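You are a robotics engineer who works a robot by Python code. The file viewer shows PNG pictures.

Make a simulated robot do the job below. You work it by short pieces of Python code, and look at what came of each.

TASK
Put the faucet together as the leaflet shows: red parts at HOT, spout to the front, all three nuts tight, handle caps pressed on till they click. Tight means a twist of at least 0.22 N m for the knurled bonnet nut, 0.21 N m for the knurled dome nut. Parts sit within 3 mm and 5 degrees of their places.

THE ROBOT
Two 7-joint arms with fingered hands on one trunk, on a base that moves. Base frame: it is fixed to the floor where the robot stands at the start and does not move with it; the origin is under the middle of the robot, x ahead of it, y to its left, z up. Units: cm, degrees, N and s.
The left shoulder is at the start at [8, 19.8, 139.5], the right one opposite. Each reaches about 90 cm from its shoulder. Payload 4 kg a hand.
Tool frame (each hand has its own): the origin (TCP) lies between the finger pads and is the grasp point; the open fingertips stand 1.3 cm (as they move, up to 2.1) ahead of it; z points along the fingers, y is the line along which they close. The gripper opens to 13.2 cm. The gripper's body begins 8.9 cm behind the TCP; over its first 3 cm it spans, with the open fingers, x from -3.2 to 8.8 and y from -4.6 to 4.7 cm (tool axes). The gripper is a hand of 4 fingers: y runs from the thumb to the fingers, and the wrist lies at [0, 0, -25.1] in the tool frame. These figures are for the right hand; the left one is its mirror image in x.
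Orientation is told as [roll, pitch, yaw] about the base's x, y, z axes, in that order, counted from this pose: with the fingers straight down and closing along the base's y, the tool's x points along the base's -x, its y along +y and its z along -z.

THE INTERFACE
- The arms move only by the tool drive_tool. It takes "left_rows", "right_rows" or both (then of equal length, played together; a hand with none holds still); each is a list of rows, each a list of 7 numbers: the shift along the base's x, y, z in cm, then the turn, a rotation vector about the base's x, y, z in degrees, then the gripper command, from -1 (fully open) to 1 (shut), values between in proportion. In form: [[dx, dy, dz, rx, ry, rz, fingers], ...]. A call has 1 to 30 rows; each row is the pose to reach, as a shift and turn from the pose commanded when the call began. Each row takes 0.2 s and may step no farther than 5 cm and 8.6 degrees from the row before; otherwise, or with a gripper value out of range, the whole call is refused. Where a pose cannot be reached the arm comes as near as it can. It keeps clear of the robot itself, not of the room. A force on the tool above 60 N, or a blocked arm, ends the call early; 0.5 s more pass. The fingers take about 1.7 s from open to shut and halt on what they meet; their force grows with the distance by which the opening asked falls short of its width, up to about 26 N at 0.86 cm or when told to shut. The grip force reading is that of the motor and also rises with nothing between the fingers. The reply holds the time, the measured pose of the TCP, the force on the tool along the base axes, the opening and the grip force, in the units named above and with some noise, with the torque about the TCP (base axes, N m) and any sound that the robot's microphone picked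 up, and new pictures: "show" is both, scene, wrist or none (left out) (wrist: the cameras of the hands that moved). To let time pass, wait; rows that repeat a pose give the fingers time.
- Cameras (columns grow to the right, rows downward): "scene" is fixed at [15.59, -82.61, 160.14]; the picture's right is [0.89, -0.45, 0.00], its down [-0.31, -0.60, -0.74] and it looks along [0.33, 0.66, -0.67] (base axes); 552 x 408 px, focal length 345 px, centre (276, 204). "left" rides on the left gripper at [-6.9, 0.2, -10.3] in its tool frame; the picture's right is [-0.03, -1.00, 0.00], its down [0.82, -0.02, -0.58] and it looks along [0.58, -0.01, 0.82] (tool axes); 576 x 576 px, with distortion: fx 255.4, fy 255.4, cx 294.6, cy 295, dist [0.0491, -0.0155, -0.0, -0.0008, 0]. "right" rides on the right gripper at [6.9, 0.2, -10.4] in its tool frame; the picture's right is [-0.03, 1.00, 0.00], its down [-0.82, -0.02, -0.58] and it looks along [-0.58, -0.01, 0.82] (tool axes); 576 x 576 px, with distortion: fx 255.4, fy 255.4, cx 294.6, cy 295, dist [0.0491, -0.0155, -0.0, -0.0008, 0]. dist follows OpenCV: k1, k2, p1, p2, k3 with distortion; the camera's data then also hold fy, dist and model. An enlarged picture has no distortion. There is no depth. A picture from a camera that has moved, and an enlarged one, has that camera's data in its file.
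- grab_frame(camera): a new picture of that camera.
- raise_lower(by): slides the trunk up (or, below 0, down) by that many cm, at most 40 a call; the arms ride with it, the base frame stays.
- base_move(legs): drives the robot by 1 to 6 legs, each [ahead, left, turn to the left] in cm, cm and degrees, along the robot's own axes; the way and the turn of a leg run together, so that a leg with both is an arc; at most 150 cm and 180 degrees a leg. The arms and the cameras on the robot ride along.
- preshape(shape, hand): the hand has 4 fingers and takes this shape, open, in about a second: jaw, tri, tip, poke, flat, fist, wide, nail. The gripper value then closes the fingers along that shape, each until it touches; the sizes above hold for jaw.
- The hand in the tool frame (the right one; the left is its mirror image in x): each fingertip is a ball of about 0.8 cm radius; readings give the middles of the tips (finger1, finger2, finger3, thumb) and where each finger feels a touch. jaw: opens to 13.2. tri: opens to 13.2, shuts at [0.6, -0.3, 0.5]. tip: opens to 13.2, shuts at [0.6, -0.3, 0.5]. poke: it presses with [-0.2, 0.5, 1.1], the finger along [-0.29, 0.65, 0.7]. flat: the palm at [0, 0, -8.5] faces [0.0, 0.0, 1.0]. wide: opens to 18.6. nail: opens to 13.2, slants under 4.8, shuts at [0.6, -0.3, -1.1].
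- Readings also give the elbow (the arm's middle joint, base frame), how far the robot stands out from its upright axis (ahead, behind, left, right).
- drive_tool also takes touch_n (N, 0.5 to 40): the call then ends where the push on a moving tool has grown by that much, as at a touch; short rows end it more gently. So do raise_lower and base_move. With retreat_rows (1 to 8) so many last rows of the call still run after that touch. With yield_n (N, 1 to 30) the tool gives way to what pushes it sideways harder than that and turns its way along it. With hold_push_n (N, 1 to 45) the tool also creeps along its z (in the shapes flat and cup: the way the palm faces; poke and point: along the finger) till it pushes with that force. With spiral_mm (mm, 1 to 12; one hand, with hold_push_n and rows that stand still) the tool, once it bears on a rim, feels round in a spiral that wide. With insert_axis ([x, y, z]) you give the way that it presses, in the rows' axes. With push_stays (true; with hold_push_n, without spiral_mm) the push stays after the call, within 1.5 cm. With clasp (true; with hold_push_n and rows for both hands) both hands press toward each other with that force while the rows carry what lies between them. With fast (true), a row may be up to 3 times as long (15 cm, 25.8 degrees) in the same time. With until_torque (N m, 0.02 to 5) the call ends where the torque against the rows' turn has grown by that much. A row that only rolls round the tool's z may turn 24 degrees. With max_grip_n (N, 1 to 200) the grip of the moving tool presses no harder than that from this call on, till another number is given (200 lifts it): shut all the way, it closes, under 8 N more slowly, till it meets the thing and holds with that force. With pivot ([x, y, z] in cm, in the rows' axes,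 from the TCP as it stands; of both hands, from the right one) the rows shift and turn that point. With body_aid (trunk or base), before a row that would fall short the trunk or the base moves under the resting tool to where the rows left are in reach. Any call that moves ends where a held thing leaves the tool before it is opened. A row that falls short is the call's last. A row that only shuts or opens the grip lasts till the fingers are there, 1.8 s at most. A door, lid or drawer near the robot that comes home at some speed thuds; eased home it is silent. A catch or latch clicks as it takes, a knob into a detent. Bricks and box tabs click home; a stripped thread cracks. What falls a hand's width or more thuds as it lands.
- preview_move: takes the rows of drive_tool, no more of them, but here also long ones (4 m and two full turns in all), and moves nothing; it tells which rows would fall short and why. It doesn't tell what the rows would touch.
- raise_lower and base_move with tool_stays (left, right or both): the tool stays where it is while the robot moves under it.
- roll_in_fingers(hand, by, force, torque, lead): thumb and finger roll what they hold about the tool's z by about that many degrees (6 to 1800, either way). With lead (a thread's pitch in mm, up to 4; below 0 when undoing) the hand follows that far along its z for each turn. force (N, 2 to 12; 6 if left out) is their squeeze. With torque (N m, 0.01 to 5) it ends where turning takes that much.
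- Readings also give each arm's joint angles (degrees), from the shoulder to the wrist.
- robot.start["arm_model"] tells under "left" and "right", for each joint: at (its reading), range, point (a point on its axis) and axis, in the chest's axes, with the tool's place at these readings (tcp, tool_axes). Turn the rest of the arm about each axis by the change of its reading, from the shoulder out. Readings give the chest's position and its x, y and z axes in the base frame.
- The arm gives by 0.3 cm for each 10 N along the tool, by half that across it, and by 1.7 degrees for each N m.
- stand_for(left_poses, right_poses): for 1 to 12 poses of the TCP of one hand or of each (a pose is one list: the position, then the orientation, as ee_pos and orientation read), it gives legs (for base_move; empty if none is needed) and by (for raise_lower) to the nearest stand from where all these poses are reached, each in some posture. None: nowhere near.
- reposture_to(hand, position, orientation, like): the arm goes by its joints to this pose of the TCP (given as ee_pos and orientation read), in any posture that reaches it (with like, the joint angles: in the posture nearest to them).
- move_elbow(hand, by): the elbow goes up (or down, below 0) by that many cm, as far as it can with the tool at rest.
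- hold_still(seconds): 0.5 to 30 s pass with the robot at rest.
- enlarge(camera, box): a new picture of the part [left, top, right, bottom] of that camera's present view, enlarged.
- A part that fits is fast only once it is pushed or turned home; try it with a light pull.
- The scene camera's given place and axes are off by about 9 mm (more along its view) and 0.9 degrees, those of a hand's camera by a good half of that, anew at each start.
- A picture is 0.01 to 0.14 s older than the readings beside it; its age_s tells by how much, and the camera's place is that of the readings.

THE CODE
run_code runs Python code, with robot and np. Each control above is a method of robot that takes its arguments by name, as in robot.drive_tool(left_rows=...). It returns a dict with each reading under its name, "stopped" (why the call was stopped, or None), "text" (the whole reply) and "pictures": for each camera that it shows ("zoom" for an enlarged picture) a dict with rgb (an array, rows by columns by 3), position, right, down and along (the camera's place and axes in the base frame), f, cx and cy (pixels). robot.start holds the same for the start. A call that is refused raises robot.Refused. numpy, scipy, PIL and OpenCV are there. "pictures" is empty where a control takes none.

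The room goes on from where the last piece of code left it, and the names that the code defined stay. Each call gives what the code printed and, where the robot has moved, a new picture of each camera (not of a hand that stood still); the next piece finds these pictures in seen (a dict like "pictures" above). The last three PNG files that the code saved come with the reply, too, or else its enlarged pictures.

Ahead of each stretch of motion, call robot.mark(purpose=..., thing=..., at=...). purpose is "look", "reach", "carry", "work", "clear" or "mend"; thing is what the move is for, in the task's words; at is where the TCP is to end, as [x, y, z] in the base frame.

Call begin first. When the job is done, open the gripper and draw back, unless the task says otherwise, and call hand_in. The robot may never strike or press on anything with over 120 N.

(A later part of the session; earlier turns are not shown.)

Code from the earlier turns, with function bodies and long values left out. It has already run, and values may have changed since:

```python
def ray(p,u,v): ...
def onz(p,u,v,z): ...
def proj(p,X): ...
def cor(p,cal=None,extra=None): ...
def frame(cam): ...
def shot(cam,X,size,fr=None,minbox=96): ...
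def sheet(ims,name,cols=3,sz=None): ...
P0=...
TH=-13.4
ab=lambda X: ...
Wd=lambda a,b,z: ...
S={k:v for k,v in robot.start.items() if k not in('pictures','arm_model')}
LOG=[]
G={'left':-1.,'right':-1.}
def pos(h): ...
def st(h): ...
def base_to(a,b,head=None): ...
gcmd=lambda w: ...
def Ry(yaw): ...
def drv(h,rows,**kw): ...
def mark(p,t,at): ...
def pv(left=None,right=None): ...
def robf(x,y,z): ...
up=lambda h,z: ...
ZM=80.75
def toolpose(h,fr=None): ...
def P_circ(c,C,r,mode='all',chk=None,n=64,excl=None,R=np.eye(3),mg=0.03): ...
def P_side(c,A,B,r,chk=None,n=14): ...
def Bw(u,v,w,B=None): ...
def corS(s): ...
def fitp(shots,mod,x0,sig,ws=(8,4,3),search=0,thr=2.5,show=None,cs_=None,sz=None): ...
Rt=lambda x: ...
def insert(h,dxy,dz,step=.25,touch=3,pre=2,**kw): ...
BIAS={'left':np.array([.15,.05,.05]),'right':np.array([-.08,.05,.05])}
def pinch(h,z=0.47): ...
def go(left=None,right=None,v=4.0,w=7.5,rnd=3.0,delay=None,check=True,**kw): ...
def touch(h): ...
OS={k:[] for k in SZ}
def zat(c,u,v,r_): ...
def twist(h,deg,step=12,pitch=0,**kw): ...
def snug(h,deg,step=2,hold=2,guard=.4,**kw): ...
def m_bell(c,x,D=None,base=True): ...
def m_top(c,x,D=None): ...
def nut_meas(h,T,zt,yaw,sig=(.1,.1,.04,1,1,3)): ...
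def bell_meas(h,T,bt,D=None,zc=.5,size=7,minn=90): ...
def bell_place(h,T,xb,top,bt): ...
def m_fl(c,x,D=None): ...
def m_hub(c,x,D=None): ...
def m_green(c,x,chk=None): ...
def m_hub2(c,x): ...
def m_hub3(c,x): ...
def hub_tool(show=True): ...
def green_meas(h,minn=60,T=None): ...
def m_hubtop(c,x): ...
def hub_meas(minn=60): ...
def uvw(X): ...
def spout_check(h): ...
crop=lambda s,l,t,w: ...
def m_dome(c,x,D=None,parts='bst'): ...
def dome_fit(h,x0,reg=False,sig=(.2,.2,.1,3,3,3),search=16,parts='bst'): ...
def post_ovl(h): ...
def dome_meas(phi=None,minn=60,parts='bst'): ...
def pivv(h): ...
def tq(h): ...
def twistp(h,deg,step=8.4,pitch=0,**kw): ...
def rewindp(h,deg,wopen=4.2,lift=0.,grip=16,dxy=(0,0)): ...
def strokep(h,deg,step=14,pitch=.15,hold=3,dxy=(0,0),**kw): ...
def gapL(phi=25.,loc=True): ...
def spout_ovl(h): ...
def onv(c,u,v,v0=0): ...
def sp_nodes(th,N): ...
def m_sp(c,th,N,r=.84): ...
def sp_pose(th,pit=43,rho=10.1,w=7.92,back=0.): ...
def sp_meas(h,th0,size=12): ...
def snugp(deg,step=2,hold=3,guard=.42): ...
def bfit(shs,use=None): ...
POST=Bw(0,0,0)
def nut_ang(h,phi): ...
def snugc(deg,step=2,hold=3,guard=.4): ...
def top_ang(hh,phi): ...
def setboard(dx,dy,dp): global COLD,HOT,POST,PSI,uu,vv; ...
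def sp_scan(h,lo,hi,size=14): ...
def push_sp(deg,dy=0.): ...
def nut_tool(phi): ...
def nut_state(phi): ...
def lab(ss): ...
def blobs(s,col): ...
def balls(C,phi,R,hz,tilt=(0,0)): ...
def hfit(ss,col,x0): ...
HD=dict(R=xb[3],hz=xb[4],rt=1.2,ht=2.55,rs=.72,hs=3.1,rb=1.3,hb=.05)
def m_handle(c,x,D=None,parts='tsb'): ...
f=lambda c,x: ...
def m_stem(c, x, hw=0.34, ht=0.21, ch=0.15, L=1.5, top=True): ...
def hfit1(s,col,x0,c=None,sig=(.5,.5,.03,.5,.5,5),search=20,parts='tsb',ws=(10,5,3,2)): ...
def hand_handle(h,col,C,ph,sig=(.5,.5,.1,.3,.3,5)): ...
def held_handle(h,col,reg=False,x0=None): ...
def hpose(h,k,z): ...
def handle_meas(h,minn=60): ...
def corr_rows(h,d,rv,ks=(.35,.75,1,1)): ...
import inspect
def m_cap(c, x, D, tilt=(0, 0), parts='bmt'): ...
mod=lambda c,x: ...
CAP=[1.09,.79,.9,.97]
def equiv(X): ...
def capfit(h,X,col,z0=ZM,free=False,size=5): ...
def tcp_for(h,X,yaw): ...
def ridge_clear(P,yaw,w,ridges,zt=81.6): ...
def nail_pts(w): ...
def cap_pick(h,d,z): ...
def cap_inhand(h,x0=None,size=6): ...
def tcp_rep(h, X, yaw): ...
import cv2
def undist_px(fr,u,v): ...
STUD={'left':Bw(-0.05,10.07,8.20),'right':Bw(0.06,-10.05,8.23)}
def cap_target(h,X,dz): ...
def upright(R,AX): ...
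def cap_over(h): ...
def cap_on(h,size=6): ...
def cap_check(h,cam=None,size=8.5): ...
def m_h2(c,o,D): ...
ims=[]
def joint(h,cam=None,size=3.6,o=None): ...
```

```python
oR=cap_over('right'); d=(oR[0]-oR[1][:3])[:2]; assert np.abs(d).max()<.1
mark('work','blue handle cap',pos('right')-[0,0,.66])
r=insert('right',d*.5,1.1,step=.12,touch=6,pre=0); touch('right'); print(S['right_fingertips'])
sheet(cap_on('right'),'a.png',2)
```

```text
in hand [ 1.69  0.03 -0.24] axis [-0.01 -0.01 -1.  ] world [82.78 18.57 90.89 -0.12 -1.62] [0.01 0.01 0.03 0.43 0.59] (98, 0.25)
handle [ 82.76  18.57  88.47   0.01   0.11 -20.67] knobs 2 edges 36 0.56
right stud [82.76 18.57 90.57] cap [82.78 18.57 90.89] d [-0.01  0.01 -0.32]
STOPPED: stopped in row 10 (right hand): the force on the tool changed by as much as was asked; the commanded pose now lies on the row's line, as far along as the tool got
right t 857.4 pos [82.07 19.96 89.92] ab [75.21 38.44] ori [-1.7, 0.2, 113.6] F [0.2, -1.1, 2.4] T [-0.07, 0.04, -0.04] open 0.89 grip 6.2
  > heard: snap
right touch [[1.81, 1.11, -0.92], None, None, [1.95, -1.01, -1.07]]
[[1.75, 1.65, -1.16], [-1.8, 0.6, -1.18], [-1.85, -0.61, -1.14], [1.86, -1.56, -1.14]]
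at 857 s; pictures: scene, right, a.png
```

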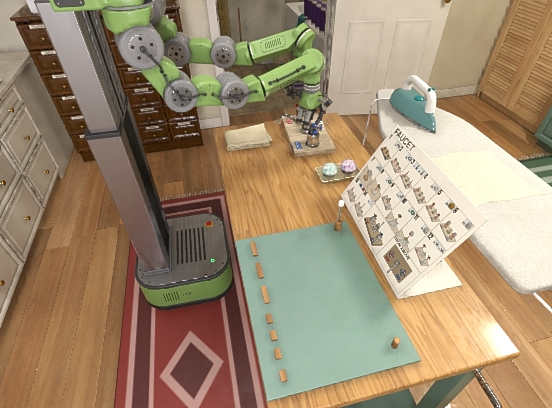

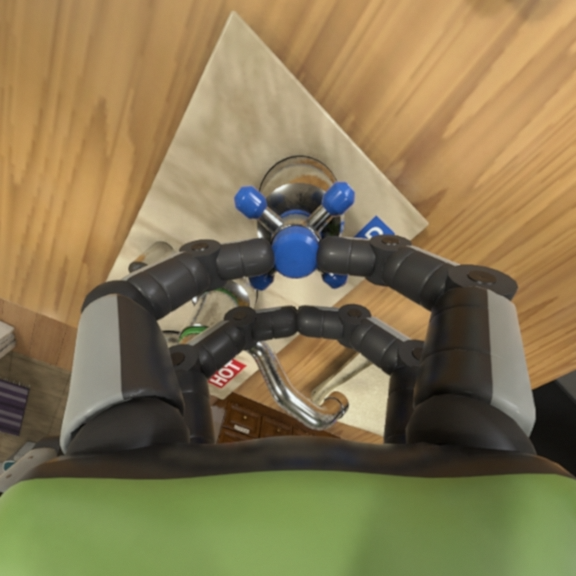

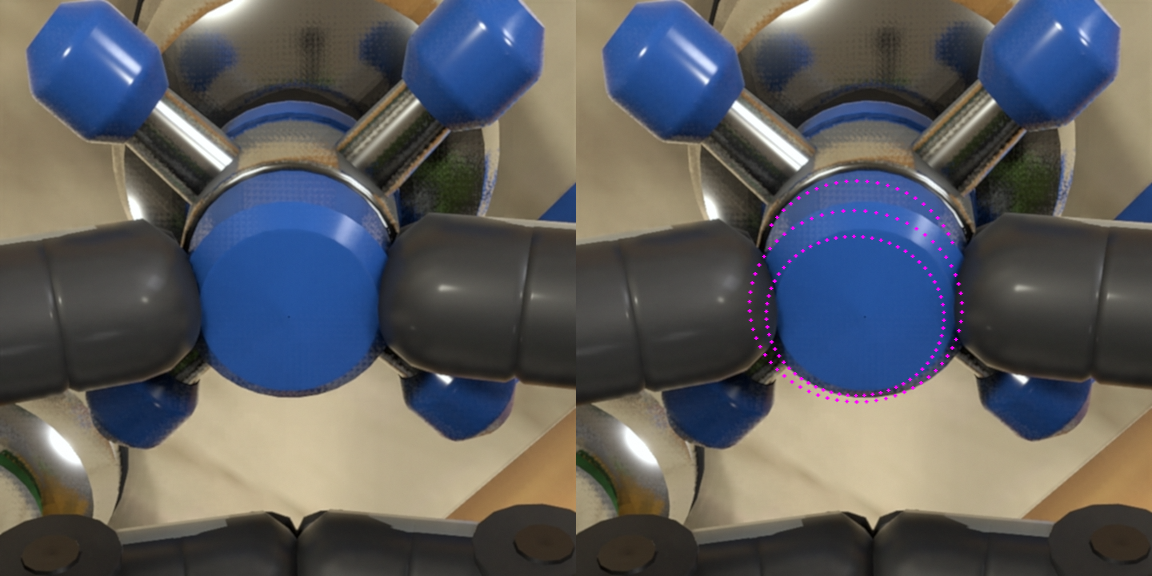

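```python
mark('clear','blue handle cap',pos('right')+[0,0,3])
g=gcmd(3.8)
drv('right',[[0,0,.2,0,0,0,g],[0,0,.3,0,0,0,g],[0,0,1.0,0,0,0,g],[0,0,2,0,0,0,g],[0,0,3,0,0,0,g]]); touch('right')
sheet(cap_check('right')[:2]+joint('right'),'a.png',2,600)
TUBE=Bw(5.778,0,3.385); print('tube',TUBE,ab(TUBE),'post',ab(POST))
for yaw in (-17,10,30,50):
  for z in (104,98,91.5):
    T=tcp_rep('right',np.r_[TUBE[:2],z],yaw)
    print(yaw,z,pv([(robf(45,20,98),27,None)],[(up('right',100),None,None),(T,yaw,None)])[:200])
```

```text
right t 858.8 pos [82.02 19.87 92.96] ab [75.18 38.34] ori [-1.8, 0.2, 113.7] F [0.7, -0.1, -0.3] T [0.01, 0.0, -0.02] open 3.54 grip 0.0
right touch None
handle [ 82.7   18.51  88.49   0.2    0.07 -20.83] knobs 3 edges 15 0.46
right hub top [82.7  18.51 90.17] cap bottom [82.69 18.48 90.39 -0.14  0.17] [0.01 0.02 0.03 0.62 0.81] (141, 0.31)
[82.7  18.47 90.41] [0.   0.01 0.02] (126, 0.69)
tube [91.28 26.36 85.72] [82.68 46.79 85.72] post [76.92 47.21 82.34]
-17 104 left hand would fall short: row 21, 22 (row 21: joint 3, 6 at its end (1 is at the shoulder); short by 0.8 cm and 0.0 degrees; the last pose is in reach with the trunk moved by 5.0 cm; with body_aid t
-17 98 left hand would fall short: row 21, 22 (row 21: joint 3, 6 at its end (1 is at the shoulder); short by 0.8 cm and 0.0 degrees; the last pose is in reach with the trunk moved by 5.0 cm; with body_aid t
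-17 91.5 left hand would fall short: row 21, 22 (row 21: joint 3, 6 at its end (1 is at the shoulder); short by 0.8 cm and 0.0 degrees; the last pose is in reach with the trunk moved by 5.0 cm; with body_aid t
10 104 left hand would fall short: row 17, 18 (row 17: joint 3, 6 at its end (1 is at the shoulder); short by 1.0 cm and 0.0 degrees; the last pose is in reach with the trunk moved by 5.0 cm; with body_aid t
10 98 left hand would fall short: row 17, 18 (row 17: joint 3, 6 at its end (1 is at the shoulder); short by 1.0 cm and 0.0 degrees; the last pose is in reach with the trunk moved by 5.0 cm; with body_aid t
10 91.5 left hand would fall short: row 17, 18 (row 17: joint 3, 6 at its end (1 is at the shoulder); short by 1.0 cm and 0.0 degrees; the last pose is in reach with the trunk moved by 5.0 cm; with body_aid t
30 104 left hand would fall short: row 14, 15 (row 14: joint 3, 6 at its end (1 is at the shoulder); short by 0.7 cm and 0.0 degrees; the last pose is in reach with the trunk moved by 5.0 cm; with body_aid t
30 98 left hand would fall short: row 14, 15 (row 14: joint 3, 6 at its end (1 is at the shoulder); short by 0.7 cm and 0.0 degrees; the last pose is in reach with the trunk moved by 5.0 cm; with body_aid t
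30 91.5 left hand would fall short: row 14, 15 (row 14: joint 3, 6 at its end (1 is at the shoulder); short by 0.7 cm and 0.0 degrees; the last pose is in reach with the trunk moved by 5.0 cm; with body_aid t
50 104 left hand would fall short: row 12, 13 (row 12: joint 3, 6 at its end (1 is at the shoulder); short by 0.5 cm and 0.0 degrees; the last pose is in reach with the trunk moved by 5.0 cm; with body_aid t
50 98 left hand would fall short: row 12, 13 (row 12: joint 3, 6 at its end (1 is at the shoulder); short by 0.5 cm and 0.0 degrees; the last pose is in reach with the trunk moved by 5.0 cm; with body_aid t
50 91.5 left hand would fall short: row 12, 13 (row 12: joint 3, 6 at its end (1 is at the shoulder); short by 0.5 cm and 0.0 degrees; the last pose is in reach with the trunk moved by 5.0 cm; with body_aid t
at 859 s; pictures: scene, right, a.png
```

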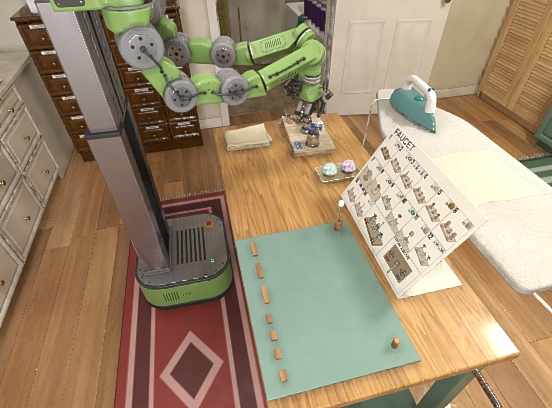

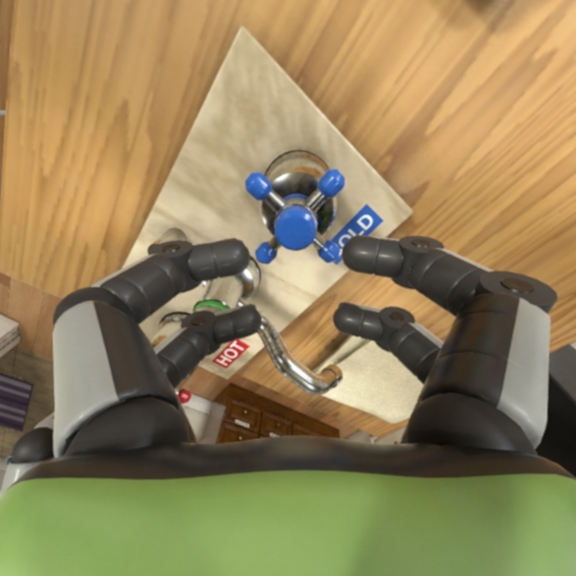

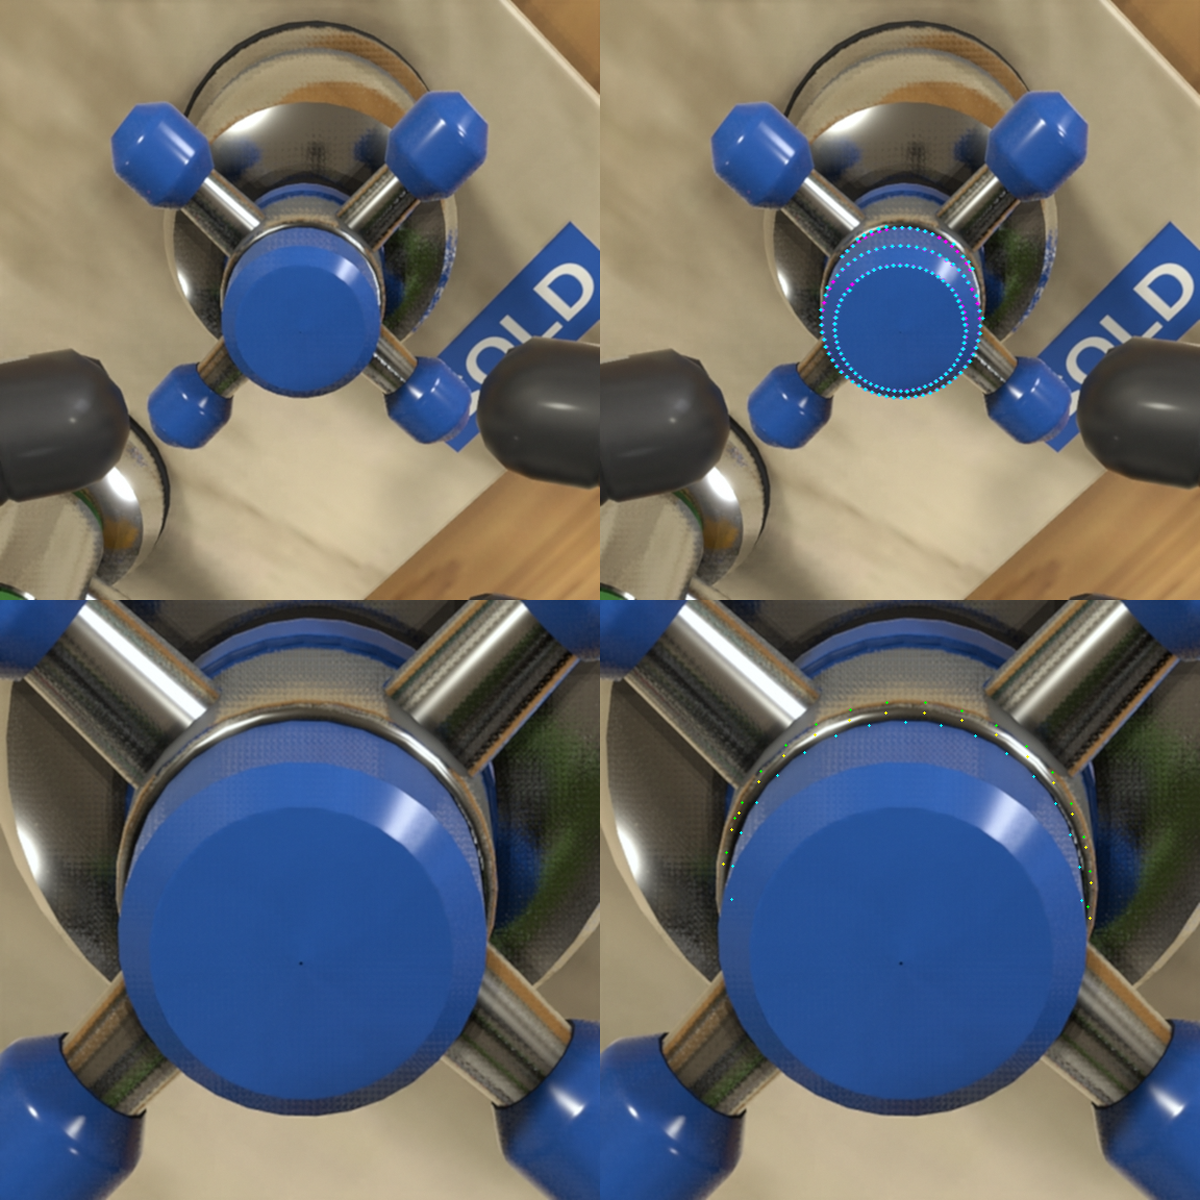

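```python
LP=robf(52,22,96)
for db in (0,8,15):
 for yaw in (-17,15,40):
  o=[]
  for z in (104,98,91.5):
    T=tcp_rep('right',np.r_[TUBE[:2],z],yaw)-(Wd(0,db,0)-Wd(0,0,0))
    o.append(pv([(up('left',96),None,None),(LP,27,None)],[(up('right',100),None,None),(T,yaw,None)])[:170])
  print(db,yaw,o)
print(S['trunk travel left (down, up)'])
```

```text
0 -17 ['right hand would fall short: row 19, 20, 21, 22 (row 19: the arm is stretched; short by 0.6 cm and 6.0 degrees; no clear posture reaches the last pose from here; it does ', 'right hand would fall short: row 19, 20, 21, 22 (row 19: the arm is stretched; short by 0.8 cm and 6.0 degrees; no clear posture reaches the last pose from here; it does ', 'right hand would fall short: row 18, 19, 20, 21, 22 (row 18: the arm is stretched; short by 1.0 cm and 6.0 degrees; no clear posture reaches the last pose from here; it d']
0 15 ['right hand would fall short: row 14, 15, 16, 17 (row 14: the arm is stretched; short by 0.4 cm and 2.0 degrees; no clear posture reaches the last pose from here; it does ', 'right hand would fall short: row 14, 15, 16, 17 (row 14: the arm is stretched; short by 0.6 cm and 4.0 degrees; no clear posture reaches the last pose from here; it does ', 'right hand would fall short: row 13, 14, 15, 16, 17 (row 13: the arm is stretched; short by 0.3 cm and 1.0 degrees; no clear posture reaches the last pose from here; it d']
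0 40 ['right hand would fall short: row 12, 13, 14 (row 12: the arm is stretched; short by 0.8 cm and 3.0 degrees; no clear posture reaches the last pose from here; it does with', 'right hand would fall short: row 12, 13, 14 (row 12: the arm is stretched; short by 1.1 cm and 6.0 degrees; no clear posture reaches the last pose from here; it does with', 'right hand would fall short: row 11, 12, 13, 14 (row 11: the arm is stretched; short by 0.7 cm and 3.0 degrees; no clear posture reaches the last pose from here; it does ']
8 -17 ['every row is in reach', 'every row is in reach', 'right hand would fall short: row 20, 21, 22 (row 20: the arm is stretched; short by 0.7 cm and 6.0 degrees; the last pose is in reach with the trunk moved by -10.0 cm; wi']
8 15 ['every row is in reach', 'every row is in reach', 'right hand would fall short: row 15, 16, 17 (row 15: the arm is stretched; short by 0.5 cm and 3.0 degrees; the last pose is in reach with the trunk moved by -10.0 cm; wi']
8 40 ['every row is in reach', 'every row is in reach', 'right hand would fall short: row 13, 14 (row 13: the arm is stretched; short by 0.7 cm and 3.0 degrees; the last pose is in reach with the trunk moved by -5.0 cm; with bo']
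15 -17 ['every row is in reach', 'every row is in reach', 'every row is in reach']
15 15 ['every row is in reach', 'every row is in reach', 'every row is in reach']
15 40 ['every row is in reach', 'every row is in reach', 'every row is in reach']
[-70.4, 13.6]
at 859 s; pictures: scene
```

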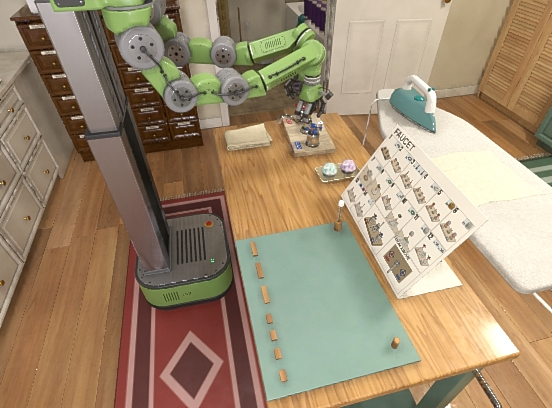

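```python
c=cor(frame('scene')); B0=onz(c,341,193,80.55); B1=onz(c,401,297,80.55); e=(B1-B0)/np.linalg.norm(B1-B0)
tops=[]
for Bx,(u,v) in ((B0,(394,129)),(B1,(487,222))):
    o,d=ray(c,u,v); tops.append(o+d*((Bx-o)@e)/(d@e))
print('leaflet',[np.round(ab(x),1) for x in (B0,B1,*tops)])
for db in (-15,-20):
 for yaw in (100,120):
  o=[]
  for z in (104,98,91.5):
    T=tcp_rep('left',np.r_[TUBE[:2],z],yaw)-(Wd(0,db,0)-Wd(0,0,0))
    o.append(pv([(up('left',100),None,None),(T,yaw,None)],[(up('right',96),None,None),(robf(52,-22,96),114,None)])[:120])
  print(db,yaw,o)
for yaw in (120,):
  for z in (104,97,91):
    print(pv([(up('left',97),None,None),(robf(58,3,z),yaw,None)],[(up('right',96),None,None),(robf(46,-24,95),114,None)])[:200])
sheet(OS['rod'],'a.png',3,500)
```

```text
leaflet [array([77. ,  7.2, 80.6]), array([ 76.8, -35.7,  80.6]), array([ 91.7,   7.1, 103.8]), array([ 91.3, -35.7, 105. ])]
-15 100 ['every row is in reach', 'every row is in reach', 'every row is in reach']
-15 120 ['every row is in reach', 'every row is in reach', 'every row is in reach']
-20 100 ['every row is in reach', 'every row is in reach', 'every row is in reach']
-20 120 ['every row is in reach', 'every row is in reach', 'every row is in reach']
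every row is in reach
every row is in reach
every row is in reach
at 859 s; pictures: scene, a.png
```

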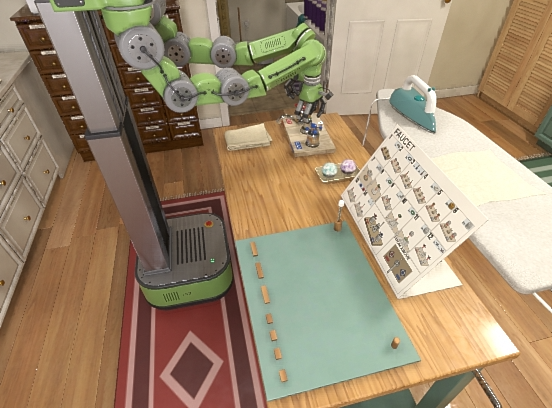

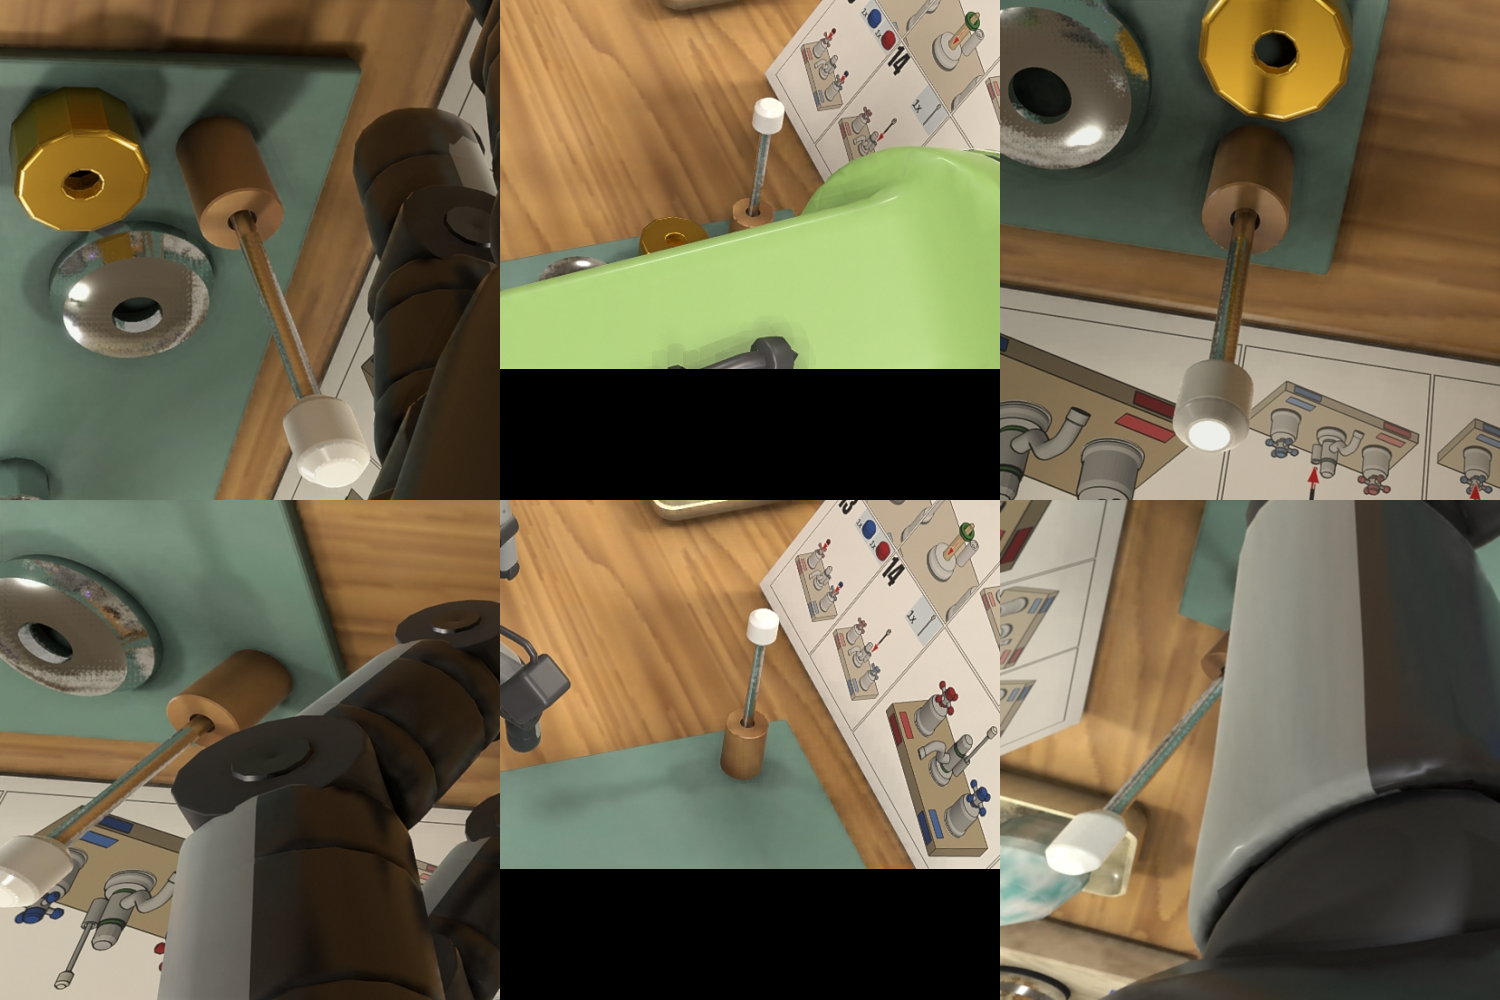

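```python
A,B=11.8,-13.0
dh=S['robot x, y, heading'][2]-TH
KN=np.array([65.47,-24.8,92.27]); yL=120
T=tcp_rep('left',np.r_[KN[:2],97.5],yL)
mark('reach','lift rod',np.r_[T[:2],90.3])
go(left=[(up('left',96.0),35,G['left']),(equiv(T),yL+dh,G['left'])],right=[(up('right',96.0),112,G['right']),(robf(46,-24,95.5),100,G['right'])],v=3.2)
ims=[shot(h,X,7) for h in ('left','right','scene') for X in (STUD['left'],STUD['right'])]
sheet(ims,'a.png',3,450)
```

```text
left t 863.0 pos [80.68 29.54 97.58] ab [71.64 47.43] ori [0.1, -0.4, 118.4] F [0.1, 0.5, -0.6] T [-0.01, 0.01, 0.0] open 3.8 grip 0.0
right t 863.0 pos [61.51  7.12 95.72] ab [58.19 21.18] ori [-0.1, -0.4, 100.2] F [0.2, 0.7, 0.3] T [0.01, 0.03, 0.0] open 3.76 grip 0.1
at 863 s; pictures: scene, right, left, a.png
```

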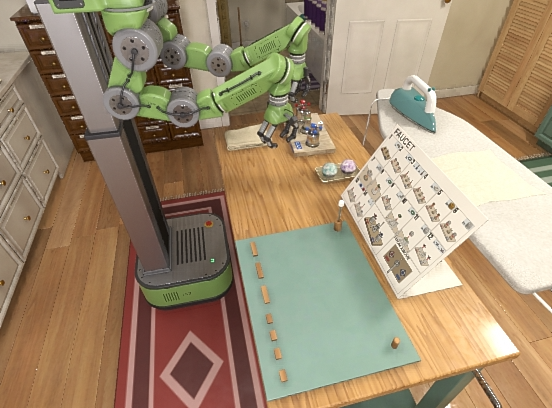

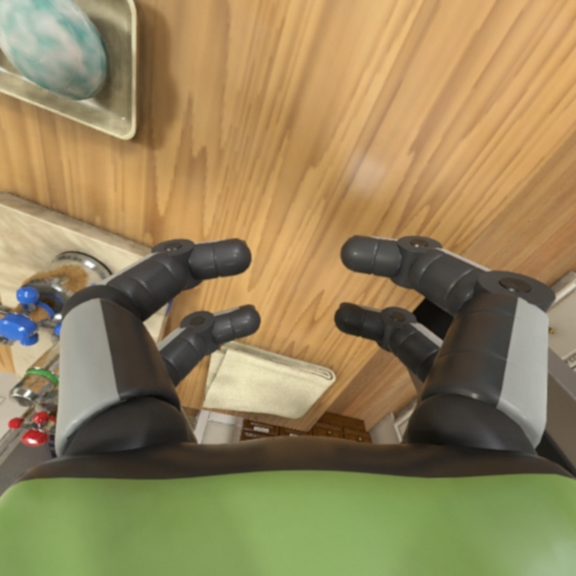

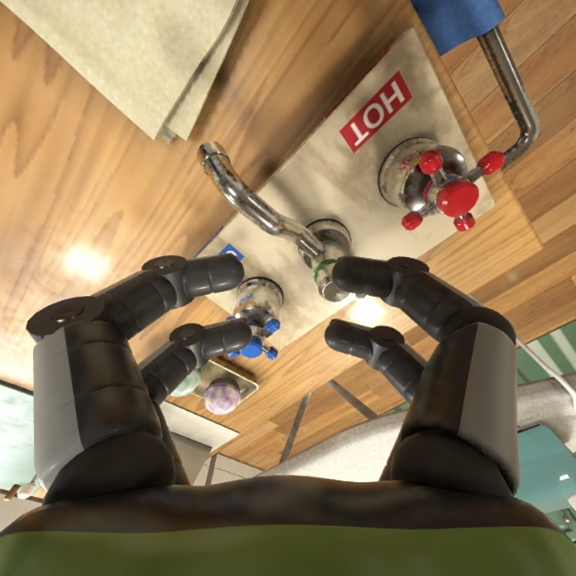

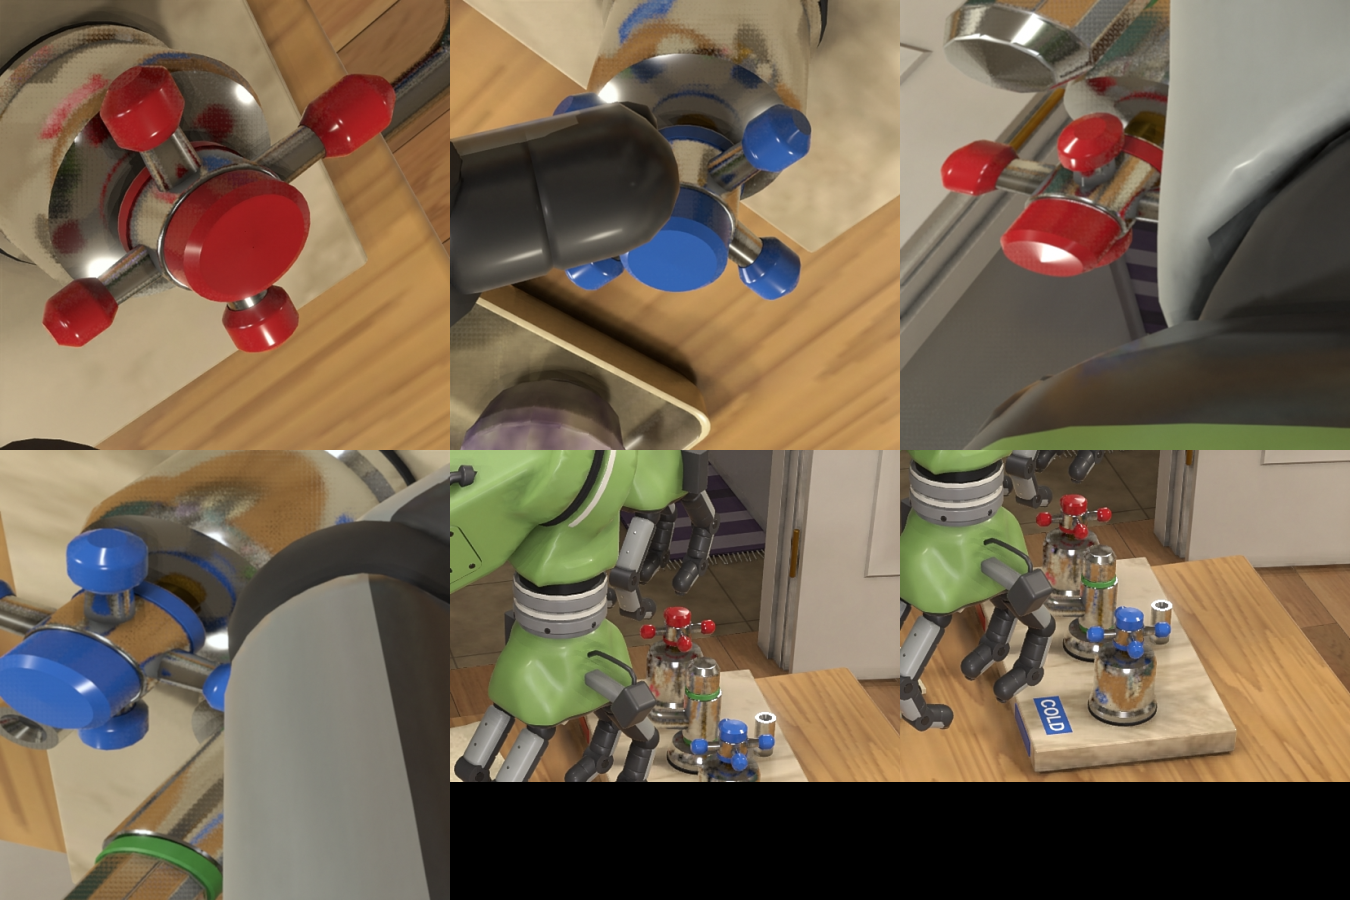

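```python
try: print(sp_scan('left',-8,6))
except Exception as e: print('err',e)
```

```text
spout angle -0.41 (45, 0.73)
-0.4130260561143143
at 863 s; pictures: 3344_zoom.png
```

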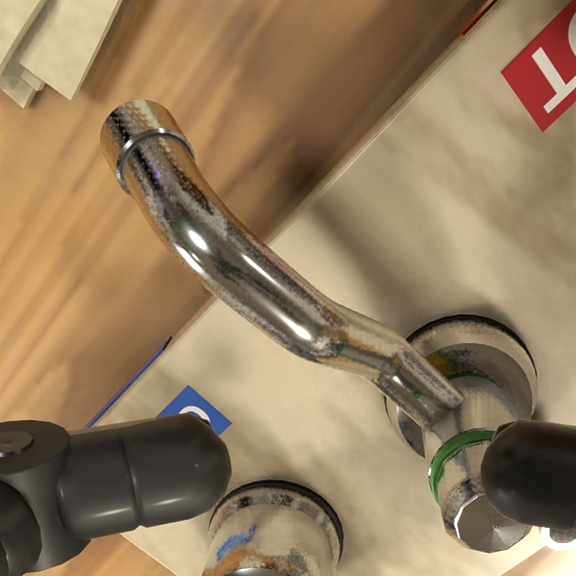

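```python
base_to(A,B); st('left'); st('right')
s1=shot('left',KN-[0,0,3],12); s2=shot('left',KN-[0,0,.8],5); s3=shot('right',KN-[0,0,4],14); s4=shot('scene',KN-[0,0,4],14)
sheet([s1,s2,s3,s4],'a.png',2)
```

```text
base [ 12.72 -11.98] -12.6 chest [9.69, -15.41, 129.59]
left t 866.5 pos [ 67.02 -25.5   97.73] ab [71.11 -9.27] ori [-0.1, -0.5, 120.4] F [-0.4, 0.2, -0.1] T [0.04, 0.01, 0.0] open 3.8 grip 0.1
right t 866.5 pos [ 48.5  -48.62  95.67] ab [ 58.45 -36.06] ori [-0.2, -0.5, 102.1] F [0.8, 0.0, 0.1] T [0.0, -0.03, 0.01] open 3.76 grip 0.1
at 866 s; pictures: scene, right, left, a.png
```

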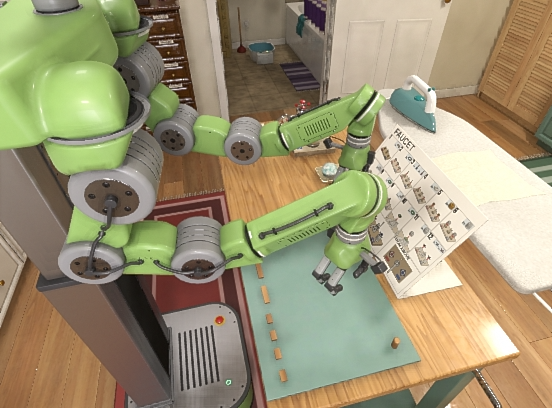

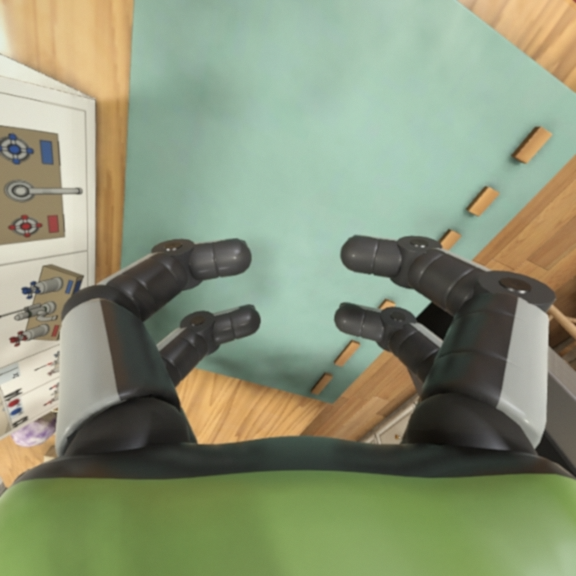

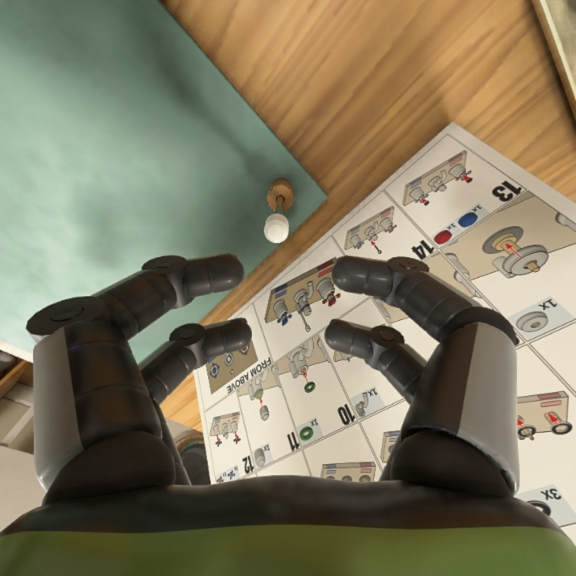

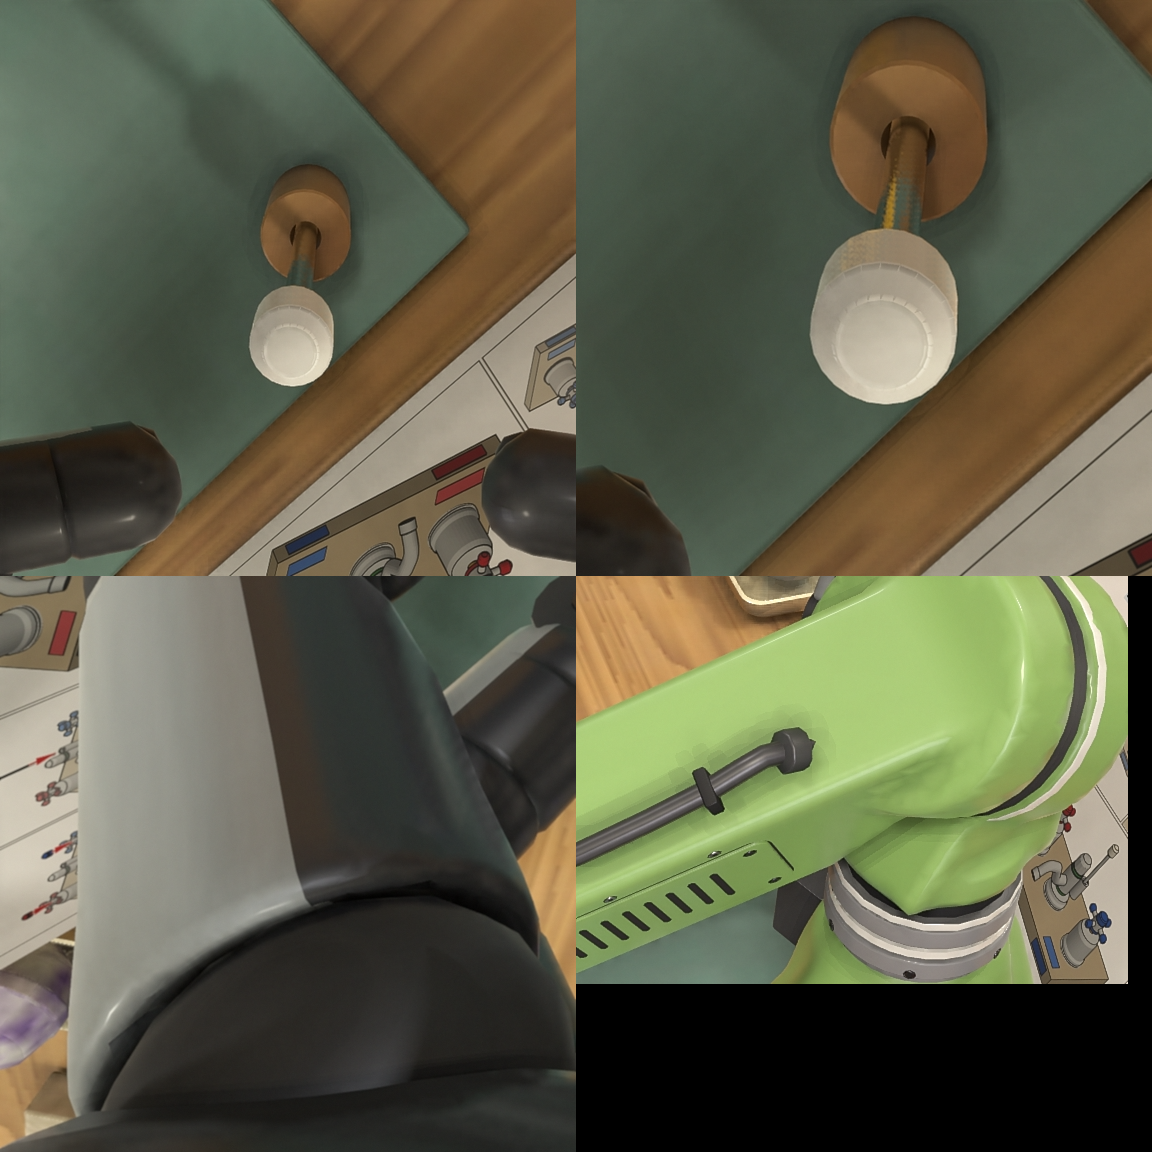

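```python
def m_knob(c,top,D,tilt=(0,0),parts='tmbs'):
    # D: rk, rt, chamfer depth, wall bottom depth, rod radius
    R=Rt(tilt); o=np.array(top[:3]); z=R[:,2]; P=[]
    if 't' in parts: P+=[P_circ(c,o,D[1],'all',None,R=R,n=40)]
    if 'm' in parts: P+=[P_circ(c,o-z*D[2],D[0],'all',None,R=R)]
    if 'b' in parts: P+=[P_circ(c,o-z*D[3],D[0],'near',None,R=R,mg=.1)]
    if 's' in parts: P+=P_side(c,o-z*D[2],o-z*D[3],D[0],n=8)
    return P
sh=[s2,OS['rod'][2],OS['rod'][0]]; cs=[corS(s) for s in sh]; off={id(c):i for i,c in enumerate(cs)}
tops=[(883-576,342),(206*576/500,435*576/500),(333*576/500,469*576/500)]
X3=[onz(c,u,v,92.27) for c,(u,v) in zip(cs,tops)]; print(np.round(X3,2))
x0=[.8,.5,.3,1.6]+[q for X in X3 for q in X]
mod=lambda c,x: m_knob(c,x[4+3*off[id(c)]:7+3*off[id(c)]],x[:4])
x,sd,q=fitp(sh,mod,x0,[.2,.2,.2,.3]+[.2,.2,.1]*3,ws=(12,8,5,3),thr=.8,cs_=cs)
print(np.round(x,3),np.round(sd,3),q); sheet(fitp.ims,'a.png',3,500); KD=x[:4]; KT=x[4:7]
```

```text
[[ 65.77 -24.96  92.27]
 [ 65.89 -24.76  92.27]
 [ 65.58 -24.99  92.27]]
[  0.82   0.51   0.32   1.5   65.78 -24.98  92.3   65.98 -24.7   92.22  65.68 -25.08  92.35] [0.   0.01 0.01 0.02 0.01 0.03 0.07 0.07 0.02 0.07 0.03 0.1  0.07] (352, 0.41)
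at 866 s; pictures: a.png
```

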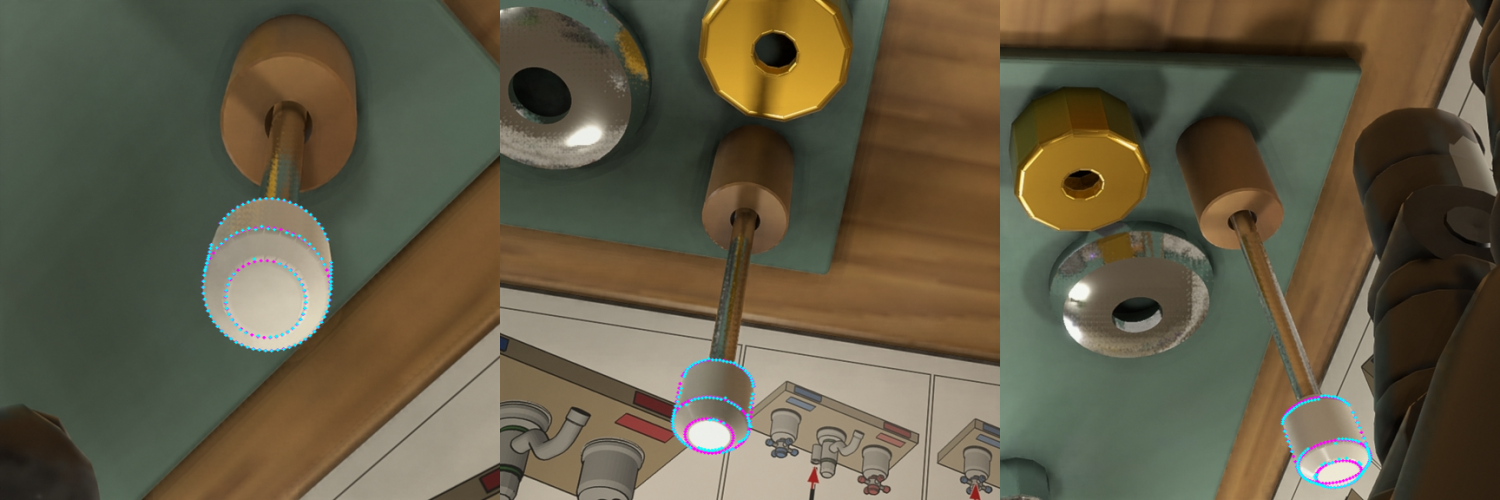

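```python
KD=[.81,.5,.31,1.5]
def knobfit(h,X,tilt=(0,0),st_=.5,size=5):
    s=shot(h,X-[0,0,.7],size); c=corS(s)
    x,sd,q=fitp([s],lambda c,x:m_knob(c,x[:3],KD,x[3:5]),[*X,*tilt],[.4,.4,.3,st_,st_],ws=(12,8,5,3),thr=.8,cs_=[c],search=30)
    print('knob',np.round(x,2),np.round(sd,2),q); return x
p,R=toolpose('left')
T=np.r_[KT[:2],90.3]-Ry(120)@(np.array([-1.8,0,0])+BIAS['left']*[1,1,0])+(pos('left')-p)*[.5,.5,0]
mark('reach','lift rod',T)
go(left=[(T+[0,0,3.5],120,gcmd(3.4)),(T,120,gcmd(3.4))],v=2.2); touch('left')
xk=knobfit('left',KT); print(pinch('left',-1.1)); sheet(fitp.ims,'a.png',1)
```

```text
left t 868.0 pos [ 66.71 -26.25  90.2 ] ab [ 70.98 -10.08] ori [0.1, 0.1, 119.8] F [1.0, -0.9, -0.2] T [0.0, -0.03, -0.02] open 3.4 grip 0.0
left touch None
knob [ 65.55 -24.85  92.46   0.42   0.07] [0.01 0.01 0.02 0.25 0.26] (136, 0.44)
[ 65.68 -24.76  91.42]
at 868 s; pictures: scene, left, a.png
```

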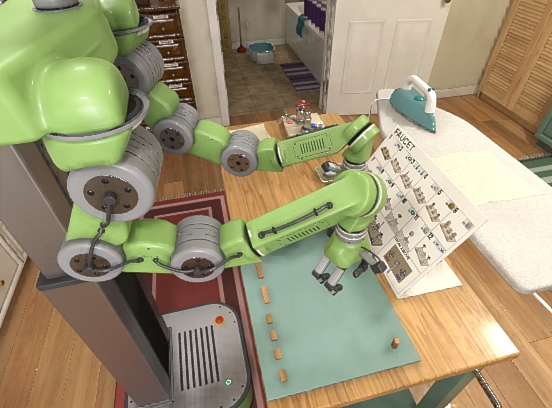

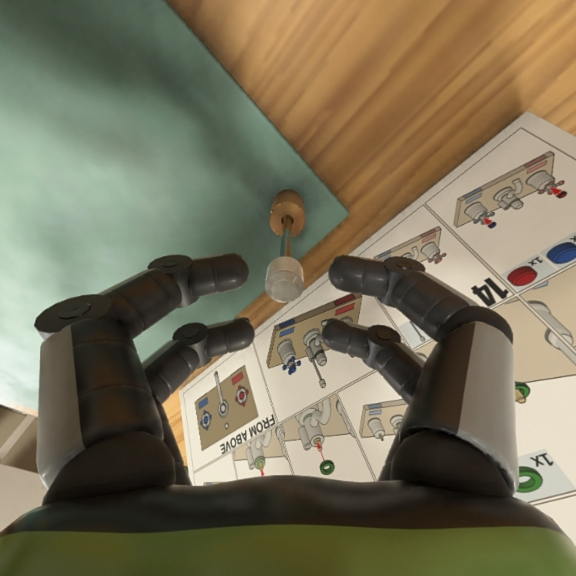

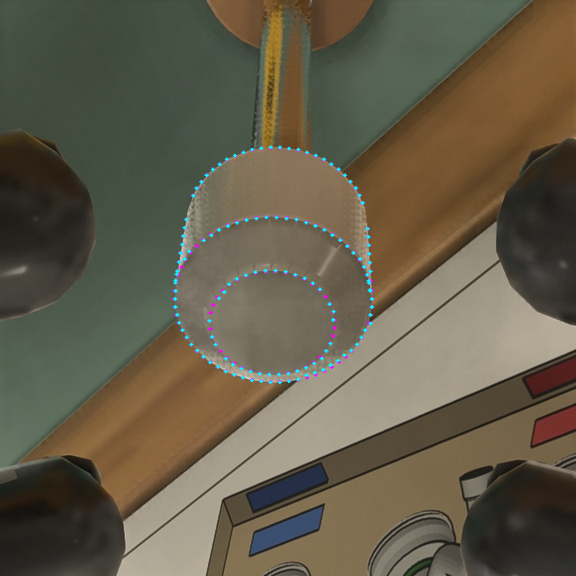

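```python
d=(xk[:2]-pinch('left',-1.1)[:2])*.65
drv('left',[[*d,0.03,0,0,0,G['left']]]+[[*d,0.03,0,0,0,1]]*5,max_grip_n=8); touch('left'); print(S['left_fingertips'])
tt=S.get('left_touch'); 
mark('carry','lift rod',pos('left')+[0,0,5])
r=drv('left',[[0,0,z,0,0,0,1] for z in(.3,.8,1.5,2.3,3.1,3.9,4.7,5.3)],touch_n=4); touch('left'); print(S['left_fingertips'])
Xk=pinch('left',-2.05)
s1=shot('left',Xk-[0,0,5],9); s2=shot('left',Xk-[0,0,10.5],4); s3=shot('right',Xk-[0,0,6],16); s4=shot('scene',Xk-[0,0,6],16)
sheet([s1,s2,s3,s4],'a.png',2)
```

```text
left t 870.2 pos [ 66.68 -26.29  90.27] ab [ 70.96 -10.12] ori [0.1, 0.0, 119.9] F [0.5, 0.2, 0.3] T [-0.03, 0.0, 0.0] open 0.68 grip 8.2
left touch [[-1.79, 0.73, -1.13], None, None, [-1.94, -0.88, -1.14]]
[[-1.76, 1.18, -1.08], [1.84, 0.61, -1.23], [1.81, -0.61, -1.18], [-1.77, -1.53, -1.08]]
left t 872.9 pos [ 66.57 -26.28  95.55] ab [ 70.85 -10.14] ori [0.1, 0.1, 119.9] F [-0.5, -1.2, -0.5] T [-0.01, 0.0, -0.01] open 0.63 grip 8.4
left touch [[-1.77, 0.72, -1.05], None, None, [-1.95, -0.9, -1.12]]
[[-1.76, 1.18, -1.08], [1.84, 0.61, -1.23], [1.81, -0.61, -1.18], [-1.77, -1.53, -1.08]]
at 873 s; pictures: scene, left, a.png
```

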